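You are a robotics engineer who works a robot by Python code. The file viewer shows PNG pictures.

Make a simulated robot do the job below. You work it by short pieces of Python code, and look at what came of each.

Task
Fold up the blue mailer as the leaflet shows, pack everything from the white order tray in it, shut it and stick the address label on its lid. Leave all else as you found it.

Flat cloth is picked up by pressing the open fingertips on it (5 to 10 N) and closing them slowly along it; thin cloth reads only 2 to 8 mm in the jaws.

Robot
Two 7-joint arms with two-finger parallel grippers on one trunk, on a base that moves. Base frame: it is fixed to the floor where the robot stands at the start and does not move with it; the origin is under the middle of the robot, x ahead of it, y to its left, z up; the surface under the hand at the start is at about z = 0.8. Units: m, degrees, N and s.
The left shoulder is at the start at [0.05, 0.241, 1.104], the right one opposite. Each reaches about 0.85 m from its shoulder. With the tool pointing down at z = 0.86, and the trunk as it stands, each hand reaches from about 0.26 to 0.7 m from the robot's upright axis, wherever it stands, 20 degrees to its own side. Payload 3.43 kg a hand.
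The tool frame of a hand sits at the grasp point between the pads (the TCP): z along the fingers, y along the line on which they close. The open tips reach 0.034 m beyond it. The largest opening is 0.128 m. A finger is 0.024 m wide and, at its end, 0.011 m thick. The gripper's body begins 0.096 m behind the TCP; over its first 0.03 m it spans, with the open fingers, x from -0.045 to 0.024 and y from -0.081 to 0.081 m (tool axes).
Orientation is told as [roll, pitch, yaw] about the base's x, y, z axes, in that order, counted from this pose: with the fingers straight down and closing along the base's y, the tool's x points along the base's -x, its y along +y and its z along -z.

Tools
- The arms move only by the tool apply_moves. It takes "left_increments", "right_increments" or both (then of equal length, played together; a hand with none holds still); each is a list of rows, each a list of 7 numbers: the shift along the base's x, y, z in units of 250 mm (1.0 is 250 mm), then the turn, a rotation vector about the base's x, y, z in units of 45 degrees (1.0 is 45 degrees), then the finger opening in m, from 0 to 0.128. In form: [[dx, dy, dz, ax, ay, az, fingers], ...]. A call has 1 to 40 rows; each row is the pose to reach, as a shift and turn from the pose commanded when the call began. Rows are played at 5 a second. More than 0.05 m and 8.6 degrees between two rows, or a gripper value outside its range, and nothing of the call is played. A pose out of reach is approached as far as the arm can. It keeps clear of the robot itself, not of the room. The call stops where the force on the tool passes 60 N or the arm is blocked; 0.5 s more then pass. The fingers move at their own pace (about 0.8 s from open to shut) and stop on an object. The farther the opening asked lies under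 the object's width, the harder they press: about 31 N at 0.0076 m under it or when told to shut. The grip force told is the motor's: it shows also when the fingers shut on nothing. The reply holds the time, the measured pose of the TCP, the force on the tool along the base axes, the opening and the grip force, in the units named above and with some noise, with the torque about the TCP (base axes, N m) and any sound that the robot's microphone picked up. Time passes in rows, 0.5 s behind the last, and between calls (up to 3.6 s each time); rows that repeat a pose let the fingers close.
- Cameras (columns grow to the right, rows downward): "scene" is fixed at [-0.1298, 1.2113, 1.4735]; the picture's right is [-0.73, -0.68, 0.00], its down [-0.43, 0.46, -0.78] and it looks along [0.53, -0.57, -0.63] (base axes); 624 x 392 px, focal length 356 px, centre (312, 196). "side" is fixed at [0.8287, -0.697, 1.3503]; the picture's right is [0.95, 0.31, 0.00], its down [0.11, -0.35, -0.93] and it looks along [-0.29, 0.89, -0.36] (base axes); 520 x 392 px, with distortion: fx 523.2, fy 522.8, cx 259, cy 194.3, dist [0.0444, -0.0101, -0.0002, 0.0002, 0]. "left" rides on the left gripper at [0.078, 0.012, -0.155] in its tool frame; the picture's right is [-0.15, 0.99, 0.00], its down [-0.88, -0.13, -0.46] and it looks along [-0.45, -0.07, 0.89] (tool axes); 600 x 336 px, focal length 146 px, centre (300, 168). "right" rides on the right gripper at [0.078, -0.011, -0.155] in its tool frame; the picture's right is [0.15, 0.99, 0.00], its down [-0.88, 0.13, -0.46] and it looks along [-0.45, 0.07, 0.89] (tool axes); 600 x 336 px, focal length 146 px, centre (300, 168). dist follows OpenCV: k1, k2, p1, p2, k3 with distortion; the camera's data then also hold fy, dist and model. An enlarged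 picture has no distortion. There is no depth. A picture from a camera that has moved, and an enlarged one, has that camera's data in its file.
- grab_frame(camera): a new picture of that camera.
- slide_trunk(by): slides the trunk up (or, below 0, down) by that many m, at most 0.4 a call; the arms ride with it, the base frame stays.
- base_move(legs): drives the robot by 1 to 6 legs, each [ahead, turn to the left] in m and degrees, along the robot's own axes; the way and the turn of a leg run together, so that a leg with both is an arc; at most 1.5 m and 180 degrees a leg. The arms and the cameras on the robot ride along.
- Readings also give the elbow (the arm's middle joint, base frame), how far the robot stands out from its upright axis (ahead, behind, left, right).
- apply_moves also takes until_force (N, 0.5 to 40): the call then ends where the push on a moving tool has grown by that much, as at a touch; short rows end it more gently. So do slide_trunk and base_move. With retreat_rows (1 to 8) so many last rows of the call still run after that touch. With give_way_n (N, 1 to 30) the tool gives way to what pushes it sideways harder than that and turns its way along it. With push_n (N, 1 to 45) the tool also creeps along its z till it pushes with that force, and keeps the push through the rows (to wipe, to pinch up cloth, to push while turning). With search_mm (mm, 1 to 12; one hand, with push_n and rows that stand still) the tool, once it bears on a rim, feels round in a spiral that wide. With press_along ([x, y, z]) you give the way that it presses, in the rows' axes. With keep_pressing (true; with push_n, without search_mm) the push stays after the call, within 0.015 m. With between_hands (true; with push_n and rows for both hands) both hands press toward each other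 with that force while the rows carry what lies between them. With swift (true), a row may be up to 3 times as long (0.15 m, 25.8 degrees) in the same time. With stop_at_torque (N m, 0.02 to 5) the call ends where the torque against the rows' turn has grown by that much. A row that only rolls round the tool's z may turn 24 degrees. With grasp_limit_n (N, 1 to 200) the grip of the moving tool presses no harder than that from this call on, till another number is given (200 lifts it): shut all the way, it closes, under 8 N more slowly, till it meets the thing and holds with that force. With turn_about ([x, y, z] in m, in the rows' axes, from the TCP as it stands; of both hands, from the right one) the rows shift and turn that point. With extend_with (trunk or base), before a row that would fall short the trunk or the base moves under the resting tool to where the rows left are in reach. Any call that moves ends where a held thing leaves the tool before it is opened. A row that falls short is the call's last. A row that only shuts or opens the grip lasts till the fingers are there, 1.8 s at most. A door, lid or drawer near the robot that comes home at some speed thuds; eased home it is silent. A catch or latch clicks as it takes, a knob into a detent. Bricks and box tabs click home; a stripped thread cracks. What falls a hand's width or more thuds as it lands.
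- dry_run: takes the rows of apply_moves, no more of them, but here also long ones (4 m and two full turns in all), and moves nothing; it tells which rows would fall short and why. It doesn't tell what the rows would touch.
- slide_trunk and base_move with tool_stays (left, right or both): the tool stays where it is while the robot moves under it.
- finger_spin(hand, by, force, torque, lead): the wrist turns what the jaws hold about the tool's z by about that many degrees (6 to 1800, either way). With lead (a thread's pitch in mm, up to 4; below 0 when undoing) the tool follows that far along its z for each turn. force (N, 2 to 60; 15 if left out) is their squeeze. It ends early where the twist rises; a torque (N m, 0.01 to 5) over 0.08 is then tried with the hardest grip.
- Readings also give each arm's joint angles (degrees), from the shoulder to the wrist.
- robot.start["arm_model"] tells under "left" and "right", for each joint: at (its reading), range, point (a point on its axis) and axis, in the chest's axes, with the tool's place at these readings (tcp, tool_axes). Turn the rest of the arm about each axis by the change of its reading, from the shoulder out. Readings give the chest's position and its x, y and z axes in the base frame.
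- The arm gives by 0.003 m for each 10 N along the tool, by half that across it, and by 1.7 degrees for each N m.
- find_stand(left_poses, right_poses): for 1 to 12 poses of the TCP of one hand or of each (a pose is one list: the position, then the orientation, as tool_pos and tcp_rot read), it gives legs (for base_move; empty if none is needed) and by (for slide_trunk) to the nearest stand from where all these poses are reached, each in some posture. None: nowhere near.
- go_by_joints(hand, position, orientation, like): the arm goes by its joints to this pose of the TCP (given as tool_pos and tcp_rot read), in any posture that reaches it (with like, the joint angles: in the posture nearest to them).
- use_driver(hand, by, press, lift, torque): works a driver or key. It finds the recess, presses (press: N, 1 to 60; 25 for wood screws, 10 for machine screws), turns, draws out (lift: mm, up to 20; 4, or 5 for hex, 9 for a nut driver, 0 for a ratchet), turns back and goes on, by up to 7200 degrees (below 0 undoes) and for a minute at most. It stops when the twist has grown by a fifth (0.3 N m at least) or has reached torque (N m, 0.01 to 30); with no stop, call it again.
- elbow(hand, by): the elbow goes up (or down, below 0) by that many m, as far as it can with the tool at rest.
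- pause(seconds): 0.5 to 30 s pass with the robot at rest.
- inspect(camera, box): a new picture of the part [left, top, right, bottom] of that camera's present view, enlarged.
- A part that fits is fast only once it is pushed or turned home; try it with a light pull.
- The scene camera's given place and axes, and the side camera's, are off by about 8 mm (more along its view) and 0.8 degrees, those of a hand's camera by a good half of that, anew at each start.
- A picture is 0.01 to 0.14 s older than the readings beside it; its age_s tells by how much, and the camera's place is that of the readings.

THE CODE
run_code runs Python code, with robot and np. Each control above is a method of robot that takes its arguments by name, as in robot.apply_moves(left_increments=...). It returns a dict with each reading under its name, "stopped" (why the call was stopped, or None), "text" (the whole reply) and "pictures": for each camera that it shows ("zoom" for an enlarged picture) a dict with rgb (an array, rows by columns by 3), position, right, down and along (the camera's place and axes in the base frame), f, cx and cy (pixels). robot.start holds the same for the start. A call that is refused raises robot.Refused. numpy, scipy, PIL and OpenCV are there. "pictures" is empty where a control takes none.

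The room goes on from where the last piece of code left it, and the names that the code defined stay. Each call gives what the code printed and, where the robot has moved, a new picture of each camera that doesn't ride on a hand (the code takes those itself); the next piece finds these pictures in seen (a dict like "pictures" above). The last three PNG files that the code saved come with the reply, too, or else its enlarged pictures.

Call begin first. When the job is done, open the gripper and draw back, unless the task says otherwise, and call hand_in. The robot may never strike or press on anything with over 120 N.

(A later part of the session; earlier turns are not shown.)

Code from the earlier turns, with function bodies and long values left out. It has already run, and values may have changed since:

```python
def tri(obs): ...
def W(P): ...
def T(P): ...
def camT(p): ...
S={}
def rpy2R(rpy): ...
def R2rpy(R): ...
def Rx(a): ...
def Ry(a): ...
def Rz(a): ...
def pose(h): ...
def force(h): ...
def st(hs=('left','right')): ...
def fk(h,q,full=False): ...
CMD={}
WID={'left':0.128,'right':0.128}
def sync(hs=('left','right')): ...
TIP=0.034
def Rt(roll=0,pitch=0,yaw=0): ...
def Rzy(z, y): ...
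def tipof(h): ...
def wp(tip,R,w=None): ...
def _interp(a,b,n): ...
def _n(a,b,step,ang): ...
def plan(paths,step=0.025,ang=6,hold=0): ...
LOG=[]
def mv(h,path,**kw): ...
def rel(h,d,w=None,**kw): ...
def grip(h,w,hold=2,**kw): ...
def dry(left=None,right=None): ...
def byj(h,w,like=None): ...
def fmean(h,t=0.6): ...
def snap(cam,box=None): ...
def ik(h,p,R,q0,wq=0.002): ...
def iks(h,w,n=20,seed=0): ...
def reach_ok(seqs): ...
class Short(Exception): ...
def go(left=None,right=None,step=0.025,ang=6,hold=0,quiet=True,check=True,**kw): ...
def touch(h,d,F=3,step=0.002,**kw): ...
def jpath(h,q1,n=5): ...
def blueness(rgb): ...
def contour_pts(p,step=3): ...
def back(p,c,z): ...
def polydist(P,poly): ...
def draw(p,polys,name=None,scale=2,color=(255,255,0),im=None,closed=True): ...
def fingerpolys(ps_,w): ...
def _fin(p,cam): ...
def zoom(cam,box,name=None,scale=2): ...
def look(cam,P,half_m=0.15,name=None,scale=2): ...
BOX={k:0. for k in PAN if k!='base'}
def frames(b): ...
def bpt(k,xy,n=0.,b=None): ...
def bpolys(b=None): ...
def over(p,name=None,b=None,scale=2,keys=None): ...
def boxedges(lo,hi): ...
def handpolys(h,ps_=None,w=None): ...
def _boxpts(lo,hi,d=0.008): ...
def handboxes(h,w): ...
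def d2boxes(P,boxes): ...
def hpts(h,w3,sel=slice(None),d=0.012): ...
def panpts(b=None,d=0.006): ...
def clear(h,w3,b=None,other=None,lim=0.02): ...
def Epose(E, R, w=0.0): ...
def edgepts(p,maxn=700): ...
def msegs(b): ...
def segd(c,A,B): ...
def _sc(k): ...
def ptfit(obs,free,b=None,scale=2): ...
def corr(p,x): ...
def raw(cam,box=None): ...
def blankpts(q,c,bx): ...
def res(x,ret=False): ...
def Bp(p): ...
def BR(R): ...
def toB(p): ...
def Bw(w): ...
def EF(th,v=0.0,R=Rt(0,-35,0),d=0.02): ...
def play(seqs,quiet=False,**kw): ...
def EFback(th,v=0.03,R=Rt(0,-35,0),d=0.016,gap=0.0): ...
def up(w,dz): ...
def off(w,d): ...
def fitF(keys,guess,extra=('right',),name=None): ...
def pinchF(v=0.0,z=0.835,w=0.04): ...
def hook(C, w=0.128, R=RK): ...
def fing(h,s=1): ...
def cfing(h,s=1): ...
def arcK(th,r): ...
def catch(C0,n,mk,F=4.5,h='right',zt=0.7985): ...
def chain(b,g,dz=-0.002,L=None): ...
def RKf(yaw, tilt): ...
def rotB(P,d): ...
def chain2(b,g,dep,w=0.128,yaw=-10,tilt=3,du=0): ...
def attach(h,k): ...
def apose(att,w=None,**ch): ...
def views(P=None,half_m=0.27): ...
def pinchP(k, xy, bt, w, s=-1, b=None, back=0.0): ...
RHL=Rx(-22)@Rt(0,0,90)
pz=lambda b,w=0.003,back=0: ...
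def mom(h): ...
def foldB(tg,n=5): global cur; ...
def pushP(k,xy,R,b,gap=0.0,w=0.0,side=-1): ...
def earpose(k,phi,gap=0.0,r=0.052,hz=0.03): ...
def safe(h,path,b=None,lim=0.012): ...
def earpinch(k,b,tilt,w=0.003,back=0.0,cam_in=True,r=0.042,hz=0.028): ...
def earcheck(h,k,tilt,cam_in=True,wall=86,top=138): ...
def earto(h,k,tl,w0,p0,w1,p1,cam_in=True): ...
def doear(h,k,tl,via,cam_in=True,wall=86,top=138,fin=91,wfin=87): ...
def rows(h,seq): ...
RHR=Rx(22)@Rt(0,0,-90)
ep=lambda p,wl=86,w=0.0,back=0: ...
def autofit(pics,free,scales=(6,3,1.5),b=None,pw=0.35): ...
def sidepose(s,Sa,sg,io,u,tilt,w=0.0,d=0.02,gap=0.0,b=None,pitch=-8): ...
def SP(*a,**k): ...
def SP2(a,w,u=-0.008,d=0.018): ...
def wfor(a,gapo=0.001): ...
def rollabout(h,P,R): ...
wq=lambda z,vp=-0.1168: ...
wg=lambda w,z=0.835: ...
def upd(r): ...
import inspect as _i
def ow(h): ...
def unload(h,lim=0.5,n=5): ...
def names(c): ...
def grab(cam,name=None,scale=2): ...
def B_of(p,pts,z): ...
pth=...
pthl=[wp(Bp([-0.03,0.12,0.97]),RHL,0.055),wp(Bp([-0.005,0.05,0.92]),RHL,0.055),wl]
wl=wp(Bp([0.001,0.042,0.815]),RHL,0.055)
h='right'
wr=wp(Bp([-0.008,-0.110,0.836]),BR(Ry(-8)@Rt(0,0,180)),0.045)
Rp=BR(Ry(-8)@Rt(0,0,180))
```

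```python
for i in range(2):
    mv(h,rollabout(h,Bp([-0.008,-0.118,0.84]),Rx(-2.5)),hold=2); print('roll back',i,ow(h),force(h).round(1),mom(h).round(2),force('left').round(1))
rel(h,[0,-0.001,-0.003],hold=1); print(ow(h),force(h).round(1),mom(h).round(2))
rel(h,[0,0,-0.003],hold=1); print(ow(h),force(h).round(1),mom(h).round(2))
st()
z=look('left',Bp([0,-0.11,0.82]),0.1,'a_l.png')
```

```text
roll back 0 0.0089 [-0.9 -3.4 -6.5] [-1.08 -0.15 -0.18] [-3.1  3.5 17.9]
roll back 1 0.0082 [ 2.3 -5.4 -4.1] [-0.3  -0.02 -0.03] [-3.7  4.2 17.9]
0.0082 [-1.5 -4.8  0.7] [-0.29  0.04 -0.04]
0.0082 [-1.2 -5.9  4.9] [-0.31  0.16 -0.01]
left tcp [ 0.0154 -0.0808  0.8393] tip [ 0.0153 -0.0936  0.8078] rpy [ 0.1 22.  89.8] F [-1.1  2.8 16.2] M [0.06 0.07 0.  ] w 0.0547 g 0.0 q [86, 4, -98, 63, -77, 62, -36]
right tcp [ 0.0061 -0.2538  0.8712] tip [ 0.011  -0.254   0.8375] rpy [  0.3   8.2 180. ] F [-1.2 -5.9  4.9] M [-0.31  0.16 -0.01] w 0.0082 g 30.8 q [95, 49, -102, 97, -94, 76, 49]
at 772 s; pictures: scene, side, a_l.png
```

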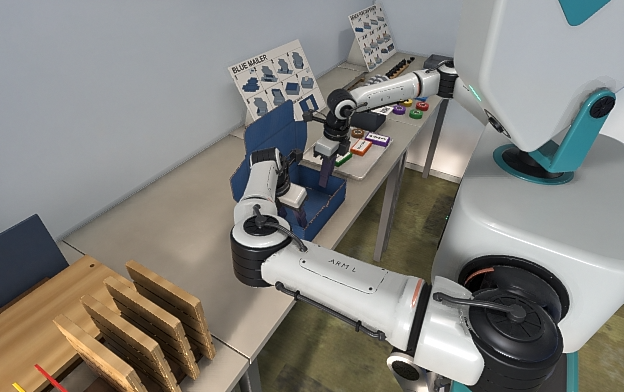

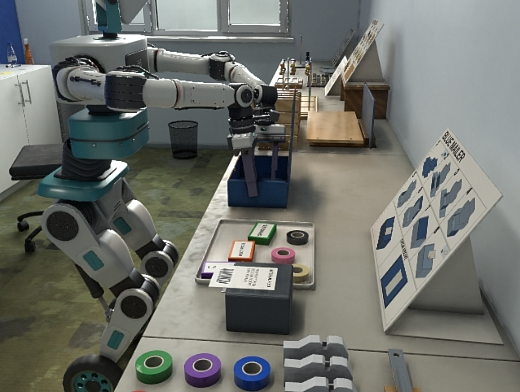

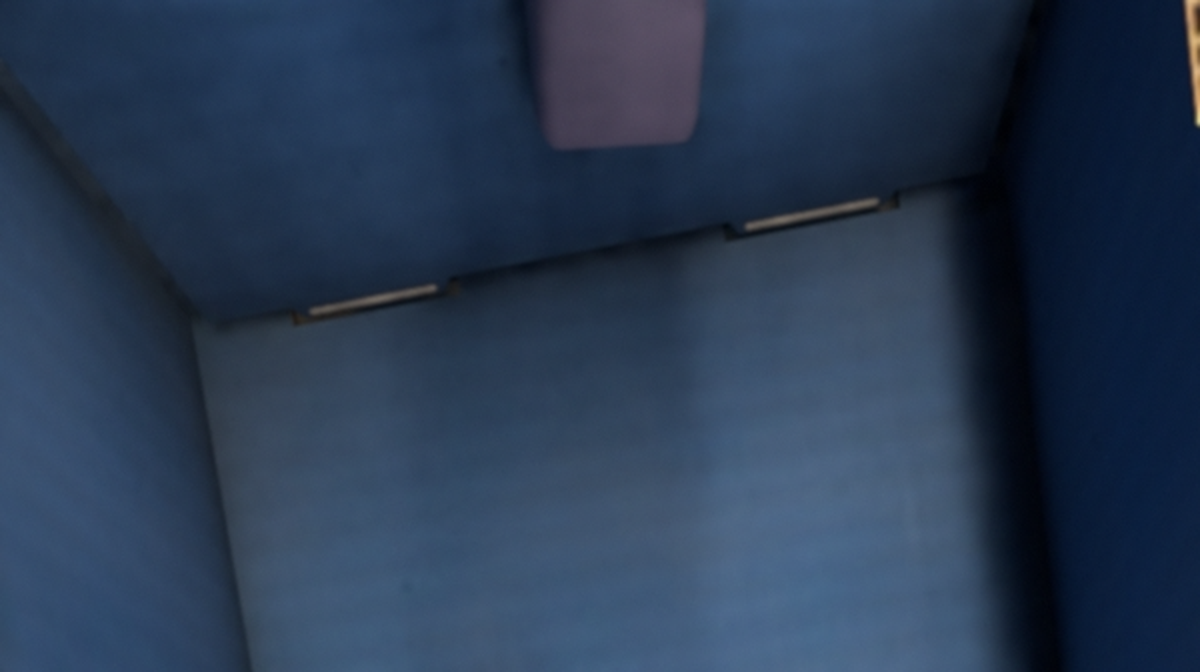

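```python
rel(h,[0,-0.0012,0.001],hold=1); print(ow(h),force(h).round(1),mom(h).round(2))
for w_ in (0.008,0.012,0.018,0.03):
    grip(h,w_); print(w_,ow(h),force(h).round(1))
z=look('left',Bp([0,-0.11,0.82]),0.1,'a_l0.png')
rel(h,[0,0,0.06])
mv(h,wp(Bp([-0.008,-0.1115,0.89]),Rp,0.0),hold=3)
z=look('left',Bp([0,-0.11,0.82]),0.1,'a_l.png')
```

```text
0.0082 [ 1.3 -3.5  0. ] [-0.23  0.05 -0.08]
0.008 0.0081 [-1.1 -0.7 -0.5]
0.012 0.0133 [ 0.7  2.9 -0.2]
0.018 0.0179 [-0.6  0.1 -0.3]
  !! right off by 0.0045, 0.5 deg
0.03 0.0301 [0.  0.2 0.4]
at 779 s; pictures: scene, side, a_l0.png, a_l.png
```

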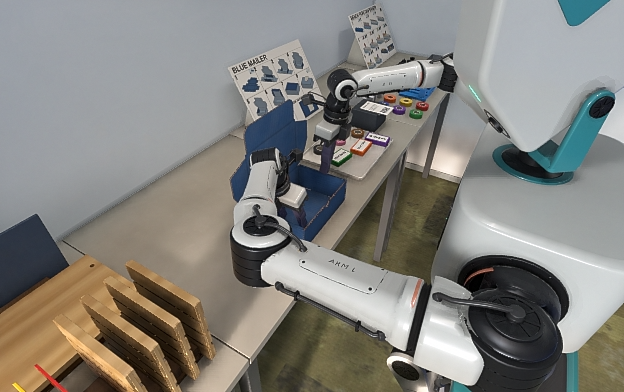

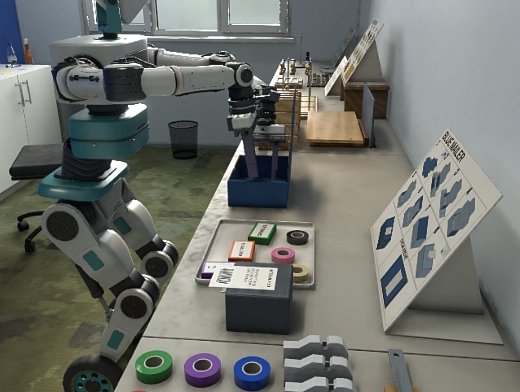

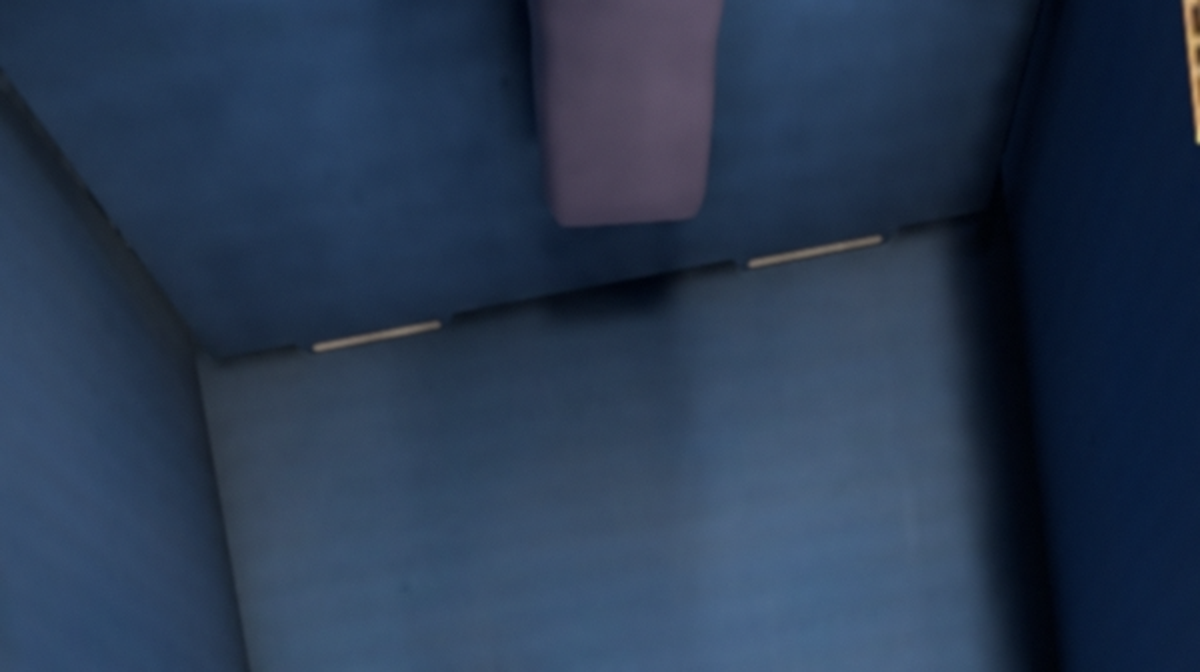

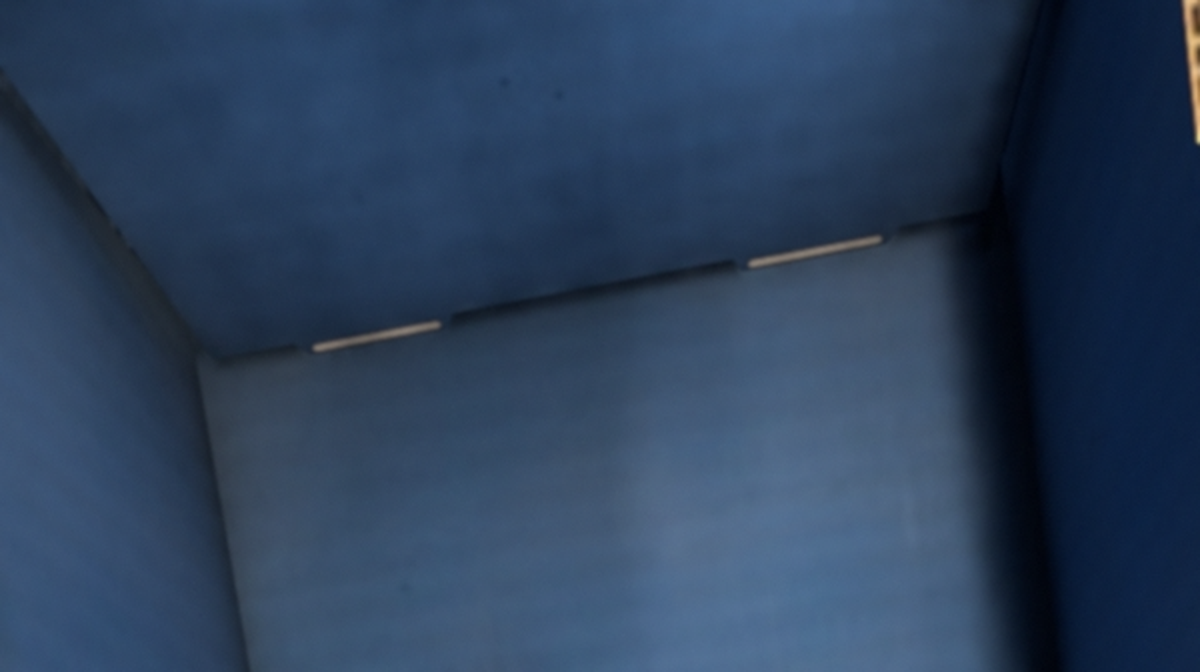

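```python
Rq=BR(Rx(-4)@Ry(-8)@Rt(0,0,180))
def innerpad(vp,z,w=0.036,u=-0.003): return wp(Bp([u,-vp-w/2,z]),Rq,w)
pth=[innerpad(0.096,0.89),innerpad(0.096,0.815)]
mv(h,pth[0],hold=2); safe(h,pth[1]); mv(h,pth[1],step=0.012); print(force(h).round(1))
for vp in (0.102,0.106,0.109,0.111,0.113,0.115,0.117):
    mv(h,innerpad(vp,0.815),step=0.002); f_=fmean(h,0.5)[1]; print(vp,ow(h),f_.round(1),force('left').round(1))
    if f_[1]>7: break
z=look('left',Bp([0,-0.11,0.82]),0.1,'a_l0.png')
```

```text
min clearance {'hand': 51, 'IR.f': 0, 'table': 12, 'base.f': 10, 'SR.f': 12, 'spR.f': 12}
[ 0.8 -0.6  0.1]
0.102 0.0359 [-0.8  0.2 -0.2] [-1.9  2.2 17.2]
0.106 0.0359 [-0.4 -0.9  1. ] [-2.4  2.9 17.3]
0.109 0.0365 [-0.8  2.5 -0.7] [-1.1  2.  16.4]
0.111 0.0368 [-0.   3.6 -1.2] [-1.4  1.7 17.5]
0.113 0.0369 [-0.4  4.7  0.5] [-1.   0.6 17.9]
0.115 0.0368 [ 0.9  4.6 -0.1] [-0.9  0.7 16.4]
0.117 0.0369 [ 0.   5.4 -0.8] [-1.7  0.4 17.1]
at 790 s; pictures: scene, side, a_l0.png
```

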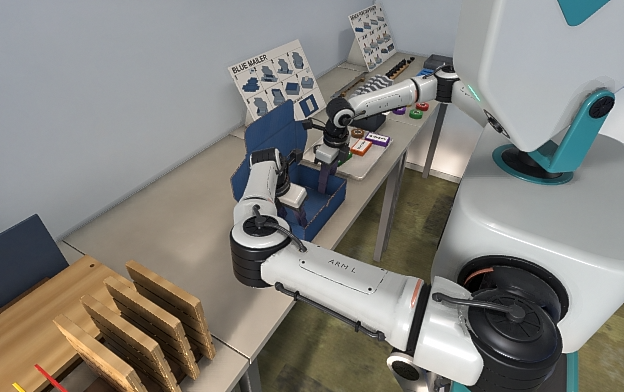

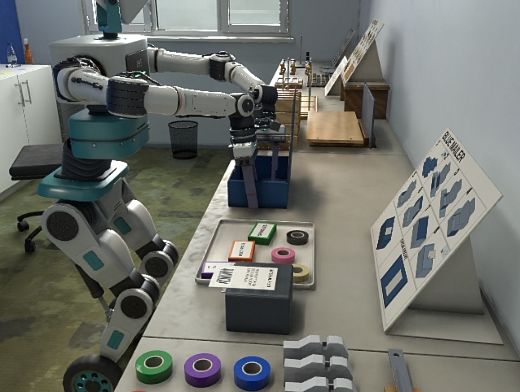

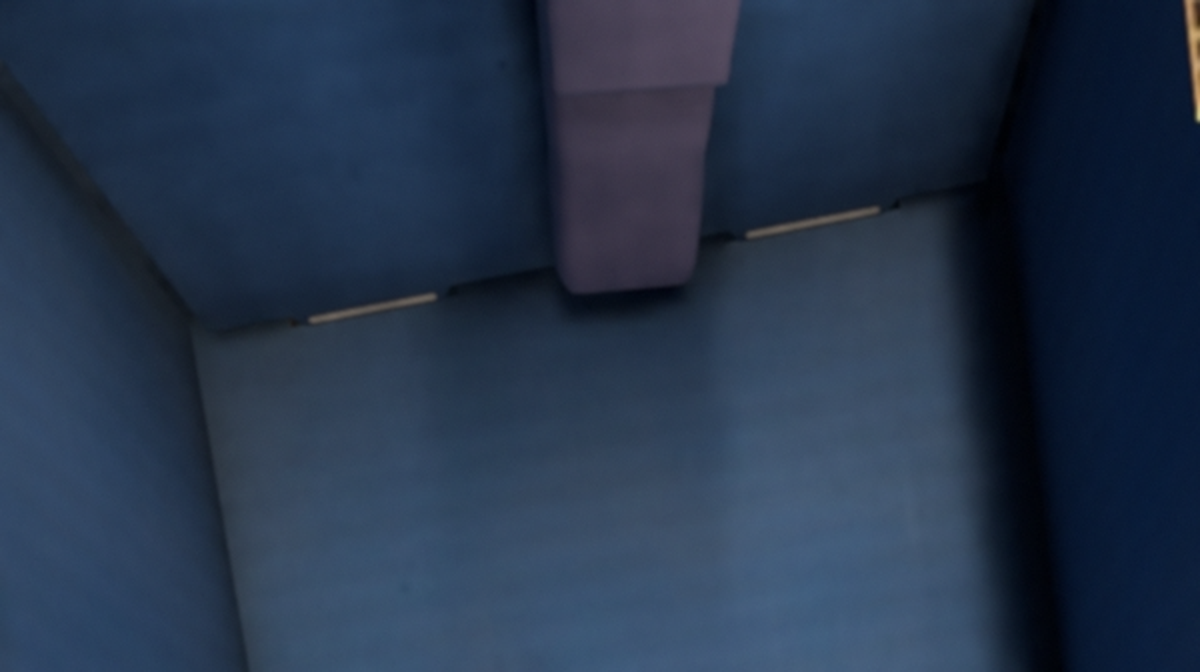

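```python
for vp,zz in ((0.1185,0.815),(0.120,0.815),(0.120,0.813),(0.120,0.811),(0.120,0.809)):
    r=mv(h,innerpad(vp,zz),step=0.002); f_=fmean(h,0.5); print(vp,zz,ow(h),f_[0].round(4),f_[1].round(1),force('left').round(1))
z=look('left',Bp([0,-0.11,0.82]),0.1,'a_l0.png')
```

```text
0.1185 0.815 0.0368 [ 0.0137 -0.2709  0.8116] [0.1 5.1 1. ] [-0.3  0.6 15.9]
0.12 0.815 0.0372 [ 0.0133 -0.2707  0.8125] [ 0.2  7.3 -1.1] [-0.7 -0.5 16.2]
0.12 0.813 0.0372 [ 0.0133 -0.2709  0.8123] [0.1 6.3 2.6] [-1.1  0.3 15.8]
0.12 0.811 0.0371 [ 0.0137 -0.271   0.8101] [-1.2  5.9  3.7] [ 0.3 -0.8 16.7]
0.12 0.809 0.0369 [ 0.0139 -0.2711  0.8076] [0.3 4.5 3. ] [ 0.4  0.1 15.7]
at 795 s; pictures: scene, side, a_l0.png
```

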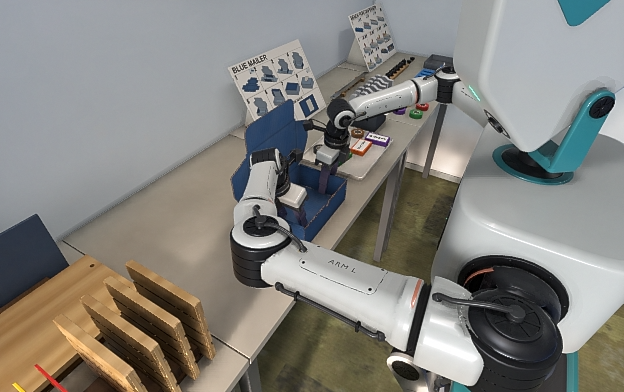

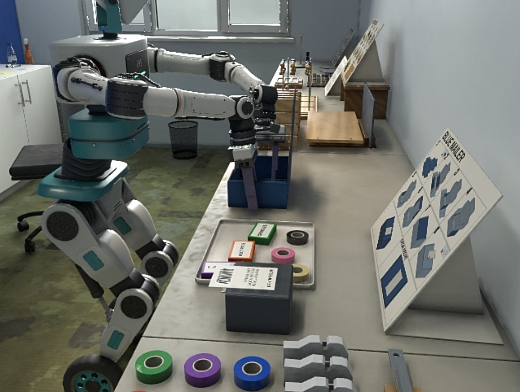

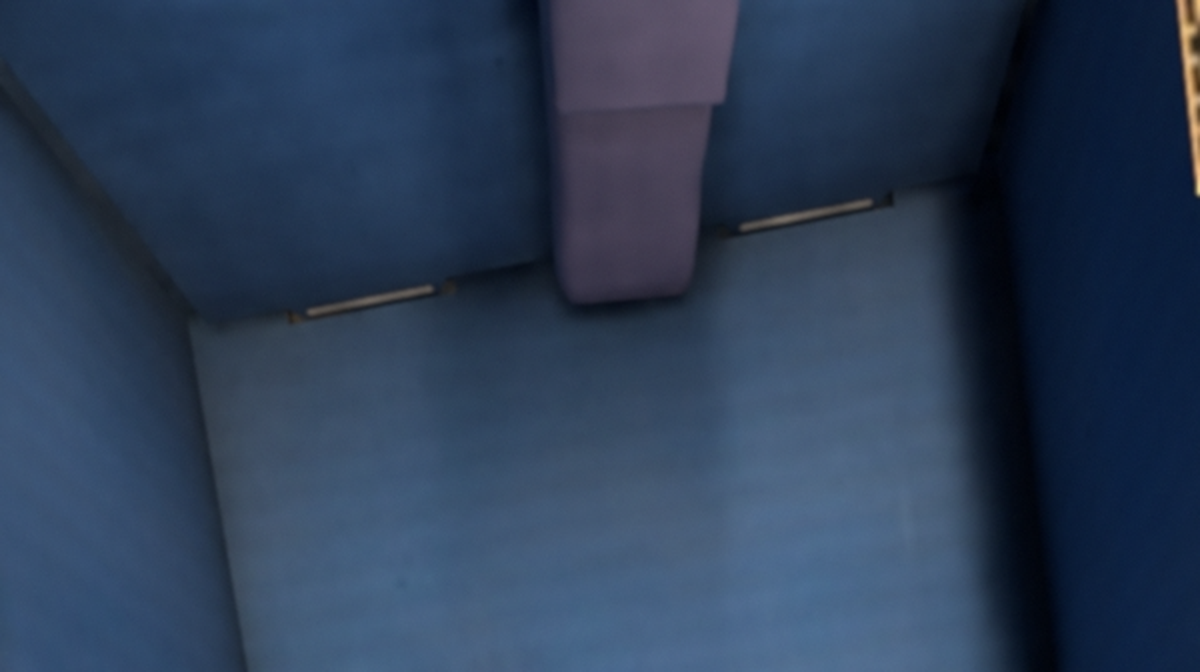

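```python
vin=-0.2535
def inpadT(w,roll,z=0.812,u=0.0137): return wp([u,vin-w/2,z],BR(Rx(roll)@Ry(-8)@Rt(0,0,180)),w)
for w_,ro in ((0.031,-3.2),(0.026,-2.4),(0.021,-1.6),(0.016,-0.8),(0.012,0),(0.008,0)):
    mv(h,inpadT(w_,ro,z=0.810),step=0.003,hold=1); print(w_,ow(h),S['right_finger_force'],force(h).round(1),force('left').round(1))
st()
z=look('left',Bp([0,-0.11,0.82]),0.1,'a_l0.png')
# plan the press
for zt in ([0.6,-0.45,-0.66],[0.5,-0.55,-0.67],[0.68,-0.3,-0.67]):
    zt=np.array(zt)/np.linalg.norm(zt)
    for sg in (1,-1):
        yt=np.cross(zt,[0,0,1.])*sg; Rl=Rzy(zt,yt/np.linalg.norm(yt))
        wl=wp(Bp([-0.052,-0.115,0.889]),Rl,0.0)
        print(zt.round(2),sg,'camdir',Rl[:,0].round(2),clear('left',wl))
```

```text
0.031 0.045 0.1 [-0.2 -0.1  0.6] [-1.  -0.2 16.1]
0.026 0.026 0.5 [0.3 1.2 0.1] [-0.6 -0.3 16. ]
0.021 0.021 0.2 [-0.6  0.9  0.3] [-0.3 -0.5 16.4]
0.016 0.0161 0.3 [ 0.4  0.6 -0.5] [-1.   0.  16.3]
0.012 0.0123 0.5 [-1.2  0.7  0.1] [-0.  -0.2 16. ]
0.008 0.009 16.1 [ 0.9 -2.3  0.1] [-0.6  0.5 17.1]
left tcp [ 0.0172 -0.0821  0.8385] tip [ 0.0171 -0.0951  0.8071] rpy [ 0.1 22.4 89.8] F [-0.6  0.5 17.1] M [-0.01  0.05  0.  ] w 0.0548 g 0.1 q [86, 4, -98, 63, -77, 62, -36]
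right tcp [ 0.0073 -0.2582  0.8397] tip [ 0.0121 -0.258   0.806 ] rpy [  -0.2    8.1 -179.8] F [ 0.9 -2.3  0.1] M [-0.09  0.11  0.02] w 0.009 g 16.1 q [90, 49, -101, 95, -96, 74, 47]
[ 0.6  -0.45 -0.66] 1 camdir [ 0.53 -0.4   0.75] {'hand': 9, 'F.f': 16, 'eFR.f': 10, 'SR.f': 5, 'spR.f': 4, 'IR.f': 4}
[ 0.6  -0.45 -0.66] -1 camdir [-0.53  0.4  -0.75] {'hand': 9, 'F.f': 16, 'eFR.f': 10, 'SR.f': 5, 'spR.f': 4, 'IR.f': 4}
[ 0.5  -0.55 -0.67] 1 camdir [ 0.45 -0.5   0.74] {'hand': 9, 'F.f': 16, 'eFR.f': 10, 'SR.f': 5, 'spR.f': 4, 'IR.f': 4}
[ 0.5  -0.55 -0.67] -1 camdir [-0.45  0.5  -0.74] {'hand': 9, 'F.f': 16, 'eFR.f': 10, 'SR.f': 5, 'spR.f': 4, 'IR.f': 4}
[ 0.68 -0.3  -0.67] 1 camdir [ 0.61 -0.27  0.74] {'hand': 9, 'F.f': 17, 'eFR.f': 10, 'SR.f': 5, 'spR.f': 4, 'IR.f': 4}
[ 0.68 -0.3  -0.67] -1 camdir [-0.61  0.27 -0.74] {'hand': 9, 'F.f': 17, 'eFR.f': 10, 'SR.f': 5, 'spR.f': 4, 'IR.f': 4}
at 800 s; pictures: scene, side, a_l0.png
```

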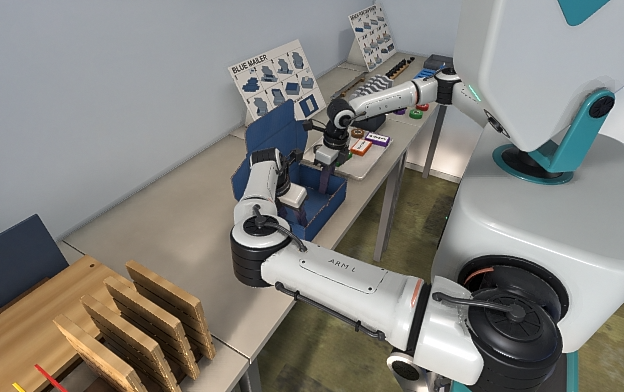

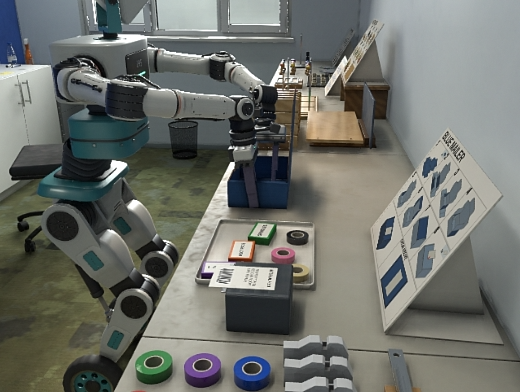

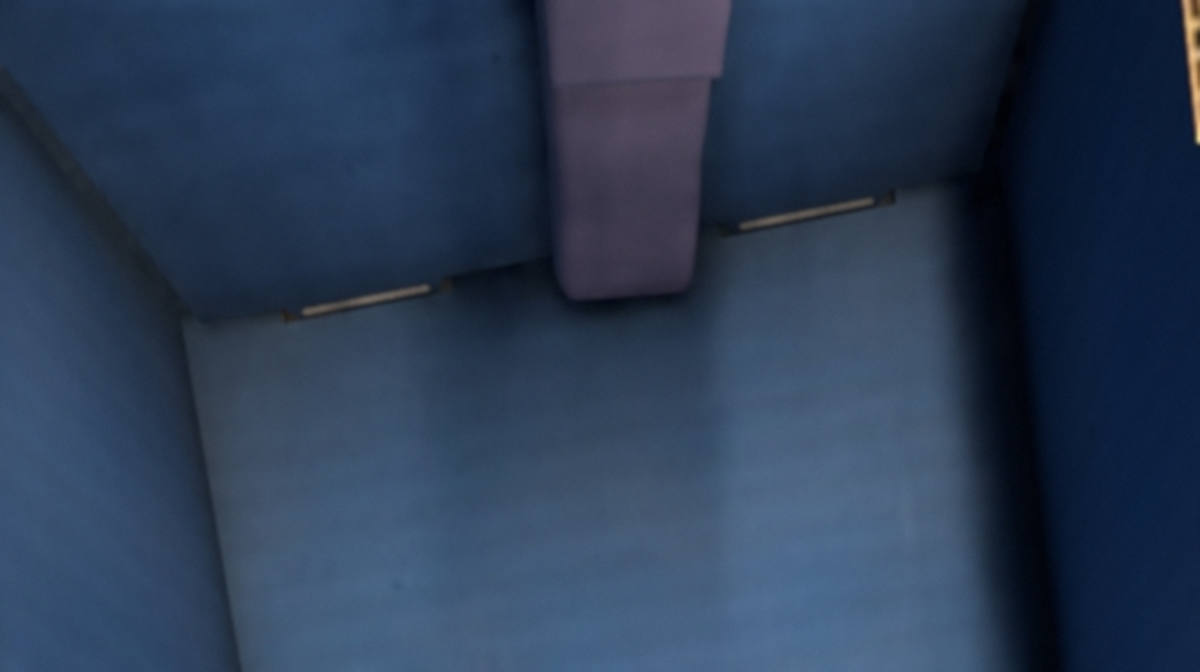

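```python
BOX.update(v=-0.1405,u=0.0185,SR=91,spR=89,IR=91)
zt=np.array([0.6,-0.45,-0.66]); zt/=np.linalg.norm(zt); yt=np.cross(zt,[0,0,1.]); Rl=Rzy(zt,yt/np.linalg.norm(yt))
print(R2rpy(Rl))
pL,RL=CMD['left']
tipP=np.array([BOX['u']-0.056,-0.2545,0.897])
pth=[(pL+[0,0,0.02],RL,None),(pL+[-0.01,0.02,0.125],RL,0.02),wp([-0.06,-0.10,0.95],Rt(15,10,130),0.0),wp(tipP-0.07*zt,Rl,0.0),wp(tipP,Rl,0.0)]
safe('left',pth)
ok,t=reach_ok(plan({'left':pth},0.025,6,0)); print(ok,t)
```

```text
[  0.          48.65222278 143.13010235]
min clearance {'table': 4, 'base.f': 3, 'hand': 3}
True every row is in reach
at 800 s; pictures: scene, side
```

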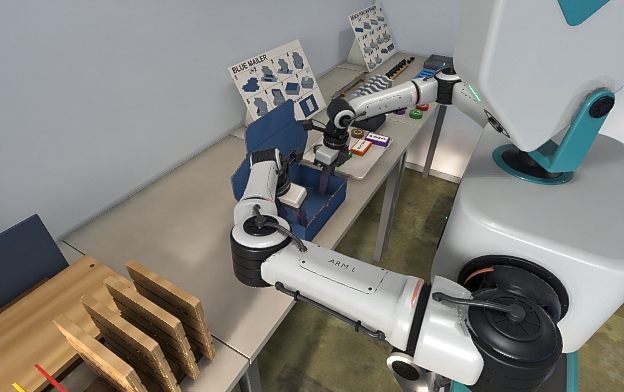

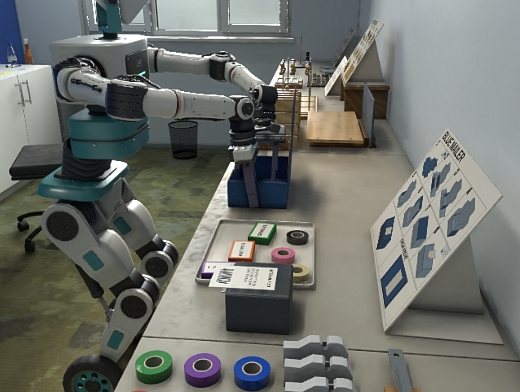

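```python
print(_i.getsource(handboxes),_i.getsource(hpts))
def hclear(h,w3,other=None):
    o='left' if h=='right' else 'right'; ow_=other or (*CMD[o],WID[o])
    P=hpts(h,w3); Q=(P-ow_[0])@ow_[1]
    out=[]
    for j,bx in enumerate(handboxes(o,ow_[2])):
        d=d2boxes(Q,[bx]); i=d.argmin(); out.append((j,int(d[i]*1000),((P[i]-w3[0])@w3[1]).round(3).tolist()))
    return sorted(out,key=lambda t:t[1])[:3]
for w_ in pth[1:]: print(hclear('left',(w_[0],w_[1],w_[2] or 0)))
```

```text
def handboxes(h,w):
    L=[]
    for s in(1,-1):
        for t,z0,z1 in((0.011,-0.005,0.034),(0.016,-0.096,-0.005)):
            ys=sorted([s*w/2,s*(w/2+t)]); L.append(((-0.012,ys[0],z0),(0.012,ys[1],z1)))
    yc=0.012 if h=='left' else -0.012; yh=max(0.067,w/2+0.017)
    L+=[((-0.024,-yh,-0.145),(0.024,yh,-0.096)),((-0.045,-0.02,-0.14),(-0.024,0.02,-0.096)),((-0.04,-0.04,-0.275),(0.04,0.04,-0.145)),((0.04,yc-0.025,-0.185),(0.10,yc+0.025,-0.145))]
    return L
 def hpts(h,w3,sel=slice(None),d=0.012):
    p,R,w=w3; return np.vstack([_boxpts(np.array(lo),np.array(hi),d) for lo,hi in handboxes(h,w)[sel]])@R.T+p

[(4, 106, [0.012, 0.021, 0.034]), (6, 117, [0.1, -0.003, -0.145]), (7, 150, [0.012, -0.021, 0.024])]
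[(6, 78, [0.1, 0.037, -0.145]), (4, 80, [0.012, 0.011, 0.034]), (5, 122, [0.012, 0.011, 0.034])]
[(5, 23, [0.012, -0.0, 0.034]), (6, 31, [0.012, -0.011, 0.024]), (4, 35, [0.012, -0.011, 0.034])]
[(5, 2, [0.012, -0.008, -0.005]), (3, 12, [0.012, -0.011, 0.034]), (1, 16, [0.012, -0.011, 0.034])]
at 800 s; pictures: none, as the robot has not moved
```

```python
res=[]
for el in (22,28,35):
  for az in (-20,-35,-50,-65):
    zt=np.array([np.cos(np.radians(el))*np.cos(np.radians(az)),np.cos(np.radians(el))*np.sin(np.radians(az)),-np.sin(np.radians(el))])
    yt=np.cross(zt,[0,0,1.]); Rl=Rzy(zt,yt/np.linalg.norm(yt))
    low=np.array([BOX['u']-0.064,-0.2495,0.884]); tip=low+0.012*Rl[:,0]
    w_=wp(tip,Rl,0.0)
    pth=[(pL+[0,0,0.02],RL,None),(pL+[-0.01,0.02,0.125],RL,0.02),wp([-0.05,-0.09,0.95],Rt(10,25,120),0.0),wp(tip-0.06*zt+[0,0,0.005],Rl,0.0),w_]
    ok,t=reach_ok(plan({'left':pth},0.025,6,0))
    print(el,az,clear('left',w_),ok,'' if ok else t[:100])
```

```text
22 -20 {'hand': 19, 'F.f': 15, 'eFR.f': 14, 'SR.f': 9, 'spR.f': 9, 'IR.f': 9} False left hand would fall short: row 21, 22, 23, 24, 25 (row 21: the arm would meet the robot's body; sho
22 -35 {'hand': 18, 'F.f': 14, 'eFR.f': 13, 'SR.f': 9, 'spR.f': 9, 'IR.f': 9} True 
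22 -50 {'hand': 17, 'F.f': 13, 'eFR.f': 13, 'SR.f': 9, 'spR.f': 9, 'IR.f': 9} True 
22 -65 {'hand': 16, 'F.f': 12, 'eFR.f': 14, 'SR.f': 10, 'spR.f': 9, 'IR.f': 9} True 
28 -20 {'hand': 15, 'F.f': 16, 'eFR.f': 14, 'SR.f': 9, 'spR.f': 9, 'IR.f': 9} False left hand would fall short: row 21, 22, 23, 24 (row 21: the arm would meet the robot's body; short b
28 -35 {'hand': 15, 'F.f': 14, 'eFR.f': 13, 'SR.f': 9, 'spR.f': 9, 'IR.f': 9} True 
28 -50 {'hand': 15, 'F.f': 13, 'eFR.f': 13, 'SR.f': 9, 'spR.f': 9, 'IR.f': 9} True 
28 -65 {'hand': 14, 'F.f': 12, 'eFR.f': 14, 'SR.f': 10, 'spR.f': 9, 'IR.f': 9} True 
35 -20 {'hand': 12, 'F.f': 16, 'eFR.f': 14, 'SR.f': 9, 'spR.f': 9, 'IR.f': 9} False left hand would fall short: row 21, 22, 23, 24 (row 21: the arm would meet the robot's body; short b
35 -35 {'hand': 11, 'F.f': 15, 'eFR.f': 13, 'SR.f': 9, 'spR.f': 9, 'IR.f': 9} True 
35 -50 {'hand': 10, 'F.f': 13, 'eFR.f': 13, 'SR.f': 9, 'spR.f': 9, 'IR.f': 9} True 
35 -65 {'hand': 9, 'F.f': 12, 'eFR.f': 14, 'SR.f': 10, 'spR.f': 9, 'IR.f': 9} True
at 800 s; pictures: scene, side
```

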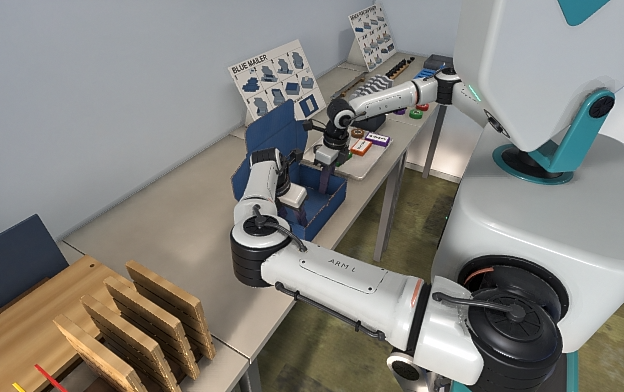

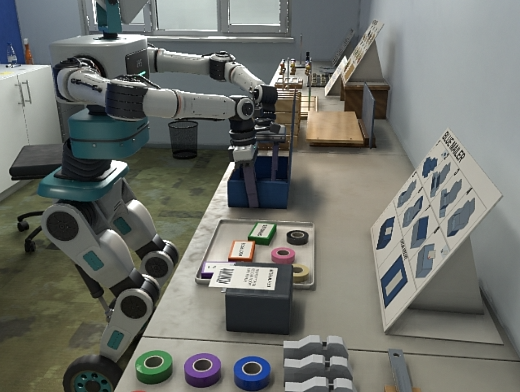

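```python
el,az=28,-50
zt=np.array([np.cos(np.radians(el))*np.cos(np.radians(az)),np.cos(np.radians(el))*np.sin(np.radians(az)),-np.sin(np.radians(el))])
yt=np.cross(zt,[0,0,1.]); Rl=Rzy(zt,yt/np.linalg.norm(yt))
low=np.array([BOX['u']-0.063,-0.2520,0.886]); tip=low+0.012*Rl[:,0]
pth=[(pL+[0,0,0.02],RL,None),(pL+[-0.01,0.02,0.125],RL,0.02),wp([-0.05,-0.09,0.95],Rt(10,25,120),0.0),wp(tip-0.06*zt+[0,0,0.005],Rl,0.0),wp(tip,Rl,0.0)]
safe('left',pth)
mv('left',pth[0],step=0.005); mv('left',pth[1:4]); mv('left',pth[4],step=0.01)
st()
z=look('side',Bp([-0.04,-0.115,0.88]),0.1,'a_s.png')
z=look('left',Bp([-0.04,-0.115,0.86]),0.12,'a_l.png')
```

```text
min clearance {'table': 4, 'base.f': 3, 'hand': 10, 'SR.f': 11, 'spR.f': 11, 'IR.f': 11}
left tcp [-0.057  -0.2353  0.9118] tip [-0.0377 -0.2584  0.8959] rpy [ -0.2  62.1 129.6] F [-0.5  0.5  0.2] M [ 0.03 -0.02  0.  ] w 0.0 g 24.1 q [81, -1, -103, 97, -164, 50, 81]
right tcp [ 0.0078 -0.2579  0.8408] tip [ 0.0126 -0.2577  0.8071] rpy [  -0.3    8.1 -179.7] F [ 0.5 -0.2  3.9] M [-0.13  0.04  0.03] w 0.009 g 16.9 q [92, 49, -103, 95, -96, 72, 48]
at 807 s; pictures: scene, side, a_s.png, a_l.png
```

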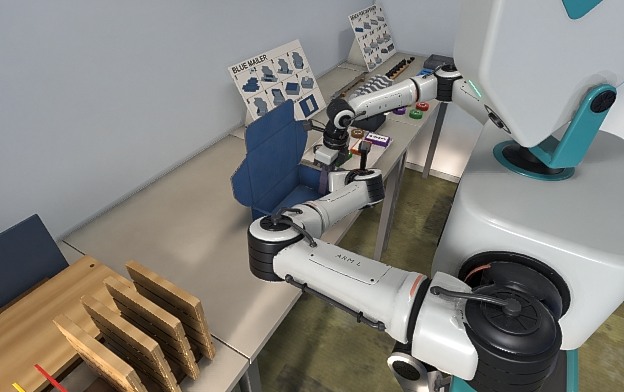

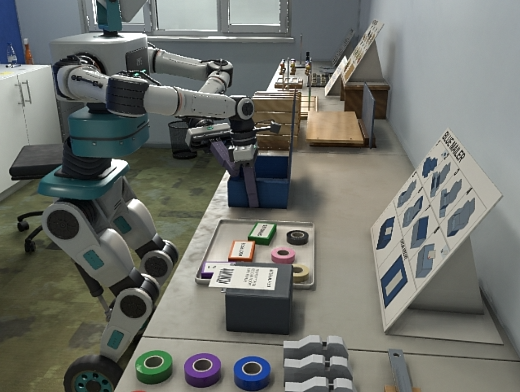

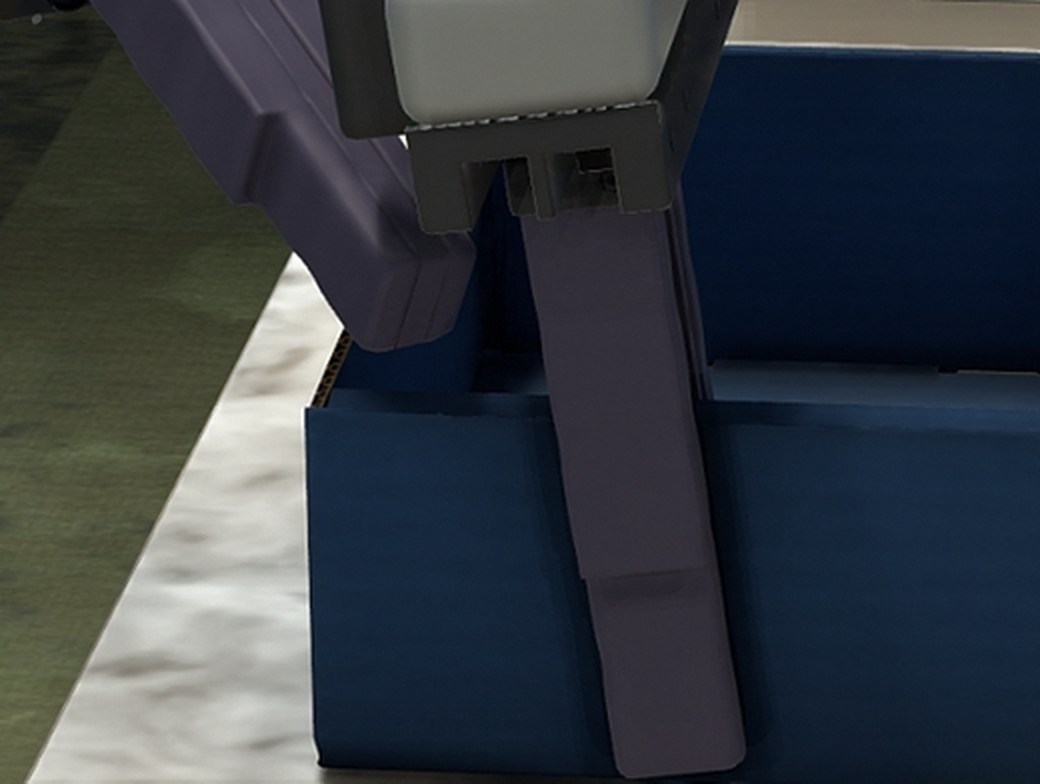

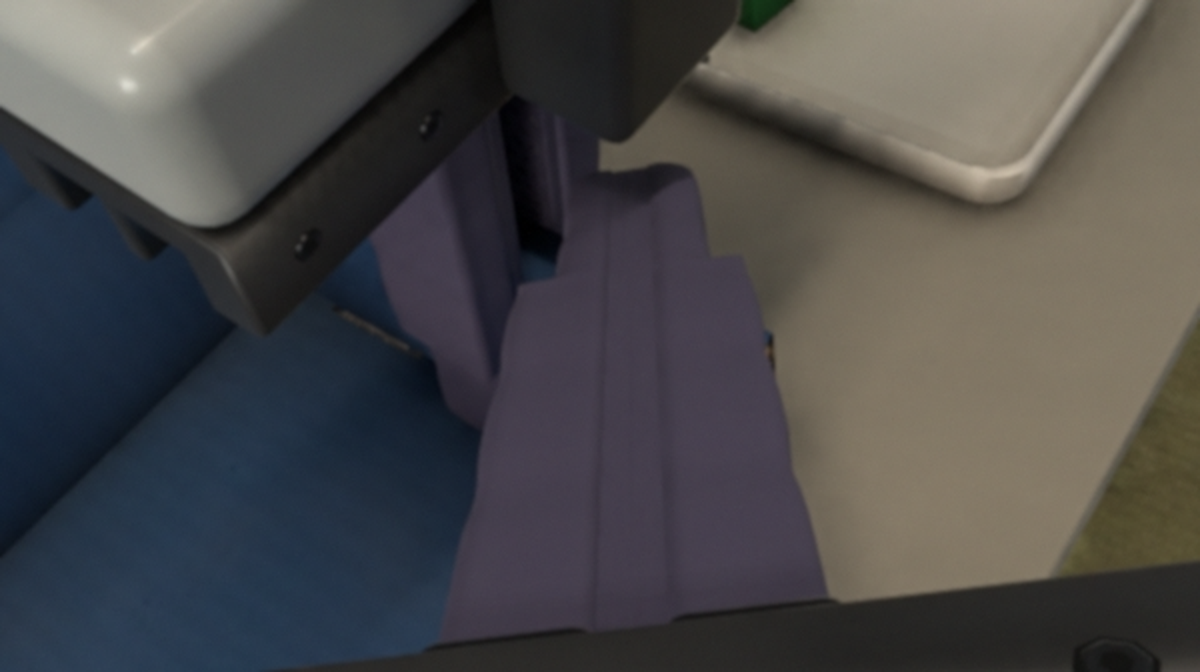

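```python
n0=len(LOG)
for i in range(16):
    r=rel('left',[0,0,-0.002],hold=1); pp,RR=pose('left'); f_=force('left')
    print(i,(pp+TIP*RR[:,2]-0.012*RR[:,0]).round(4),f_.round(1),force('right').round(1))
    if f_[2]>20 or any('heard' in t for t in LOG[n0:]): break
```

```text
0 [-0.0418 -0.2509  0.8834] [ 0.2 -0.2 -0.1] [ 0.4 -0.4  2.4]
1 [-0.0432 -0.253   0.8804] [-0.5 -0.1  0.3] [-0.2 -0.6  3.1]
2 [-0.041  -0.2531  0.8791] [-0.3 -0.   0.3] [-1.1 -0.4  3. ]
  !! left off by 0.0047, 0.1 deg
3 [-0.04   -0.2519  0.8765] [-0.4  0.4  0. ] [ 0.9 -0.7  2.9]
4 [-0.0429 -0.2515  0.8769] [ 1.7 -0.2  0.8] [0.  0.2 2.6]
5 [-0.0422 -0.2514  0.8757] [-0.3  0.7  3.3] [ 1.5 -0.1  2.5]
6 [-0.0422 -0.2514  0.8752] [-0.3  0.5  7.6] [ 1.2 -1.9  2.6]
7 [-0.0413 -0.2514  0.8755] [-0.1  1.3  7.9] [ 1.6 -0.6  3.1]
8 [-0.0414 -0.2515  0.8752] [-1.3  0.9 10.7] [ 1.5 -2.   2.1]
9 [-0.0415 -0.2515  0.8751] [-1.3  1.8 11.9] [ 1.1 -1.2  1.2]
10 [-0.0407 -0.2514  0.8735] [-1.9  1.1 13.1] [ 2.  -1.   1.3]
11 [-0.0405 -0.2514  0.8733] [-3.3  1.4 17.4] [ 3.8 -2.4  0.1]
  ** reading heard : click, click
  >> heard: click, click
12 [-0.0411 -0.2522  0.8737] [-3.7  2.4 21.6] [ 3.1 -2.1  1.1]
at 815 s; pictures: scene, side
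```

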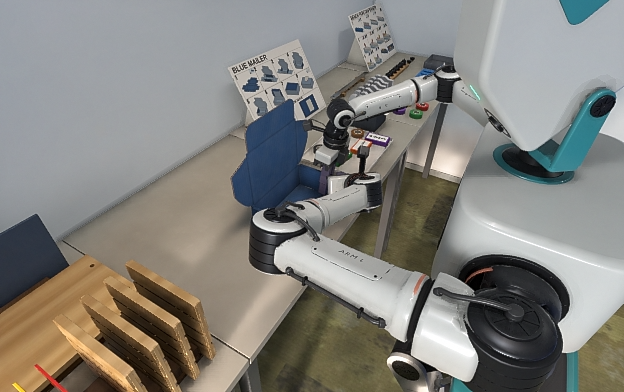

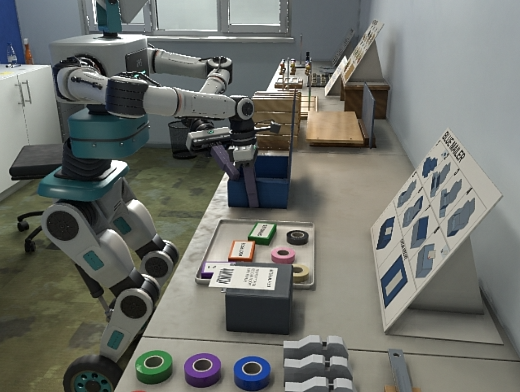

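```python
grip('right',0.016,hold=3); print(force('left').round(1),force('right').round(1))
rel('left',[0,0,0.03],step=0.004)
pL,RL=CMD['left']
pth=[(pL-0.07*zt+[0,0,0.005],RL,None),wp([-0.06,-0.05,0.96],Rt(10,25,120),0.0),wp([-0.08,0.16,1.02],Rt(0,0,130),0.0)]
safe('left',pth); mv('left',pth)
grip('right',0.03); rel('right',[0,0,0.10],step=0.012)
h='right'
pth=[wp(Bp([-0.05,-0.08,0.96]),Rt(0,0,-185),0.03),wp(Bp([-0.04,0.0,0.96]),Rt(0,0,-260),0.03),wp(Bp([-0.015,0.0,0.90]),BR(Rt(0,10,-270)),0.03)]
safe(h,pth); mv(h,pth,ang=8)
zr=look('right',Bp([0,-0.11,0.82]),0.10,'a_r.png'); 
g=grab('right'); over(g,'a_r2.png')
```

```text
!! right off by 0.0045, 0.6 deg
[-2.8  2.8 19.6] [ 0.1 -0.2 -0.4]
  !! left off by 0.0047, 1.0 deg
min clearance {'hand': 2}
min clearance {}
at 831 s; pictures: scene, side, a_r.png, a_r2.png
```

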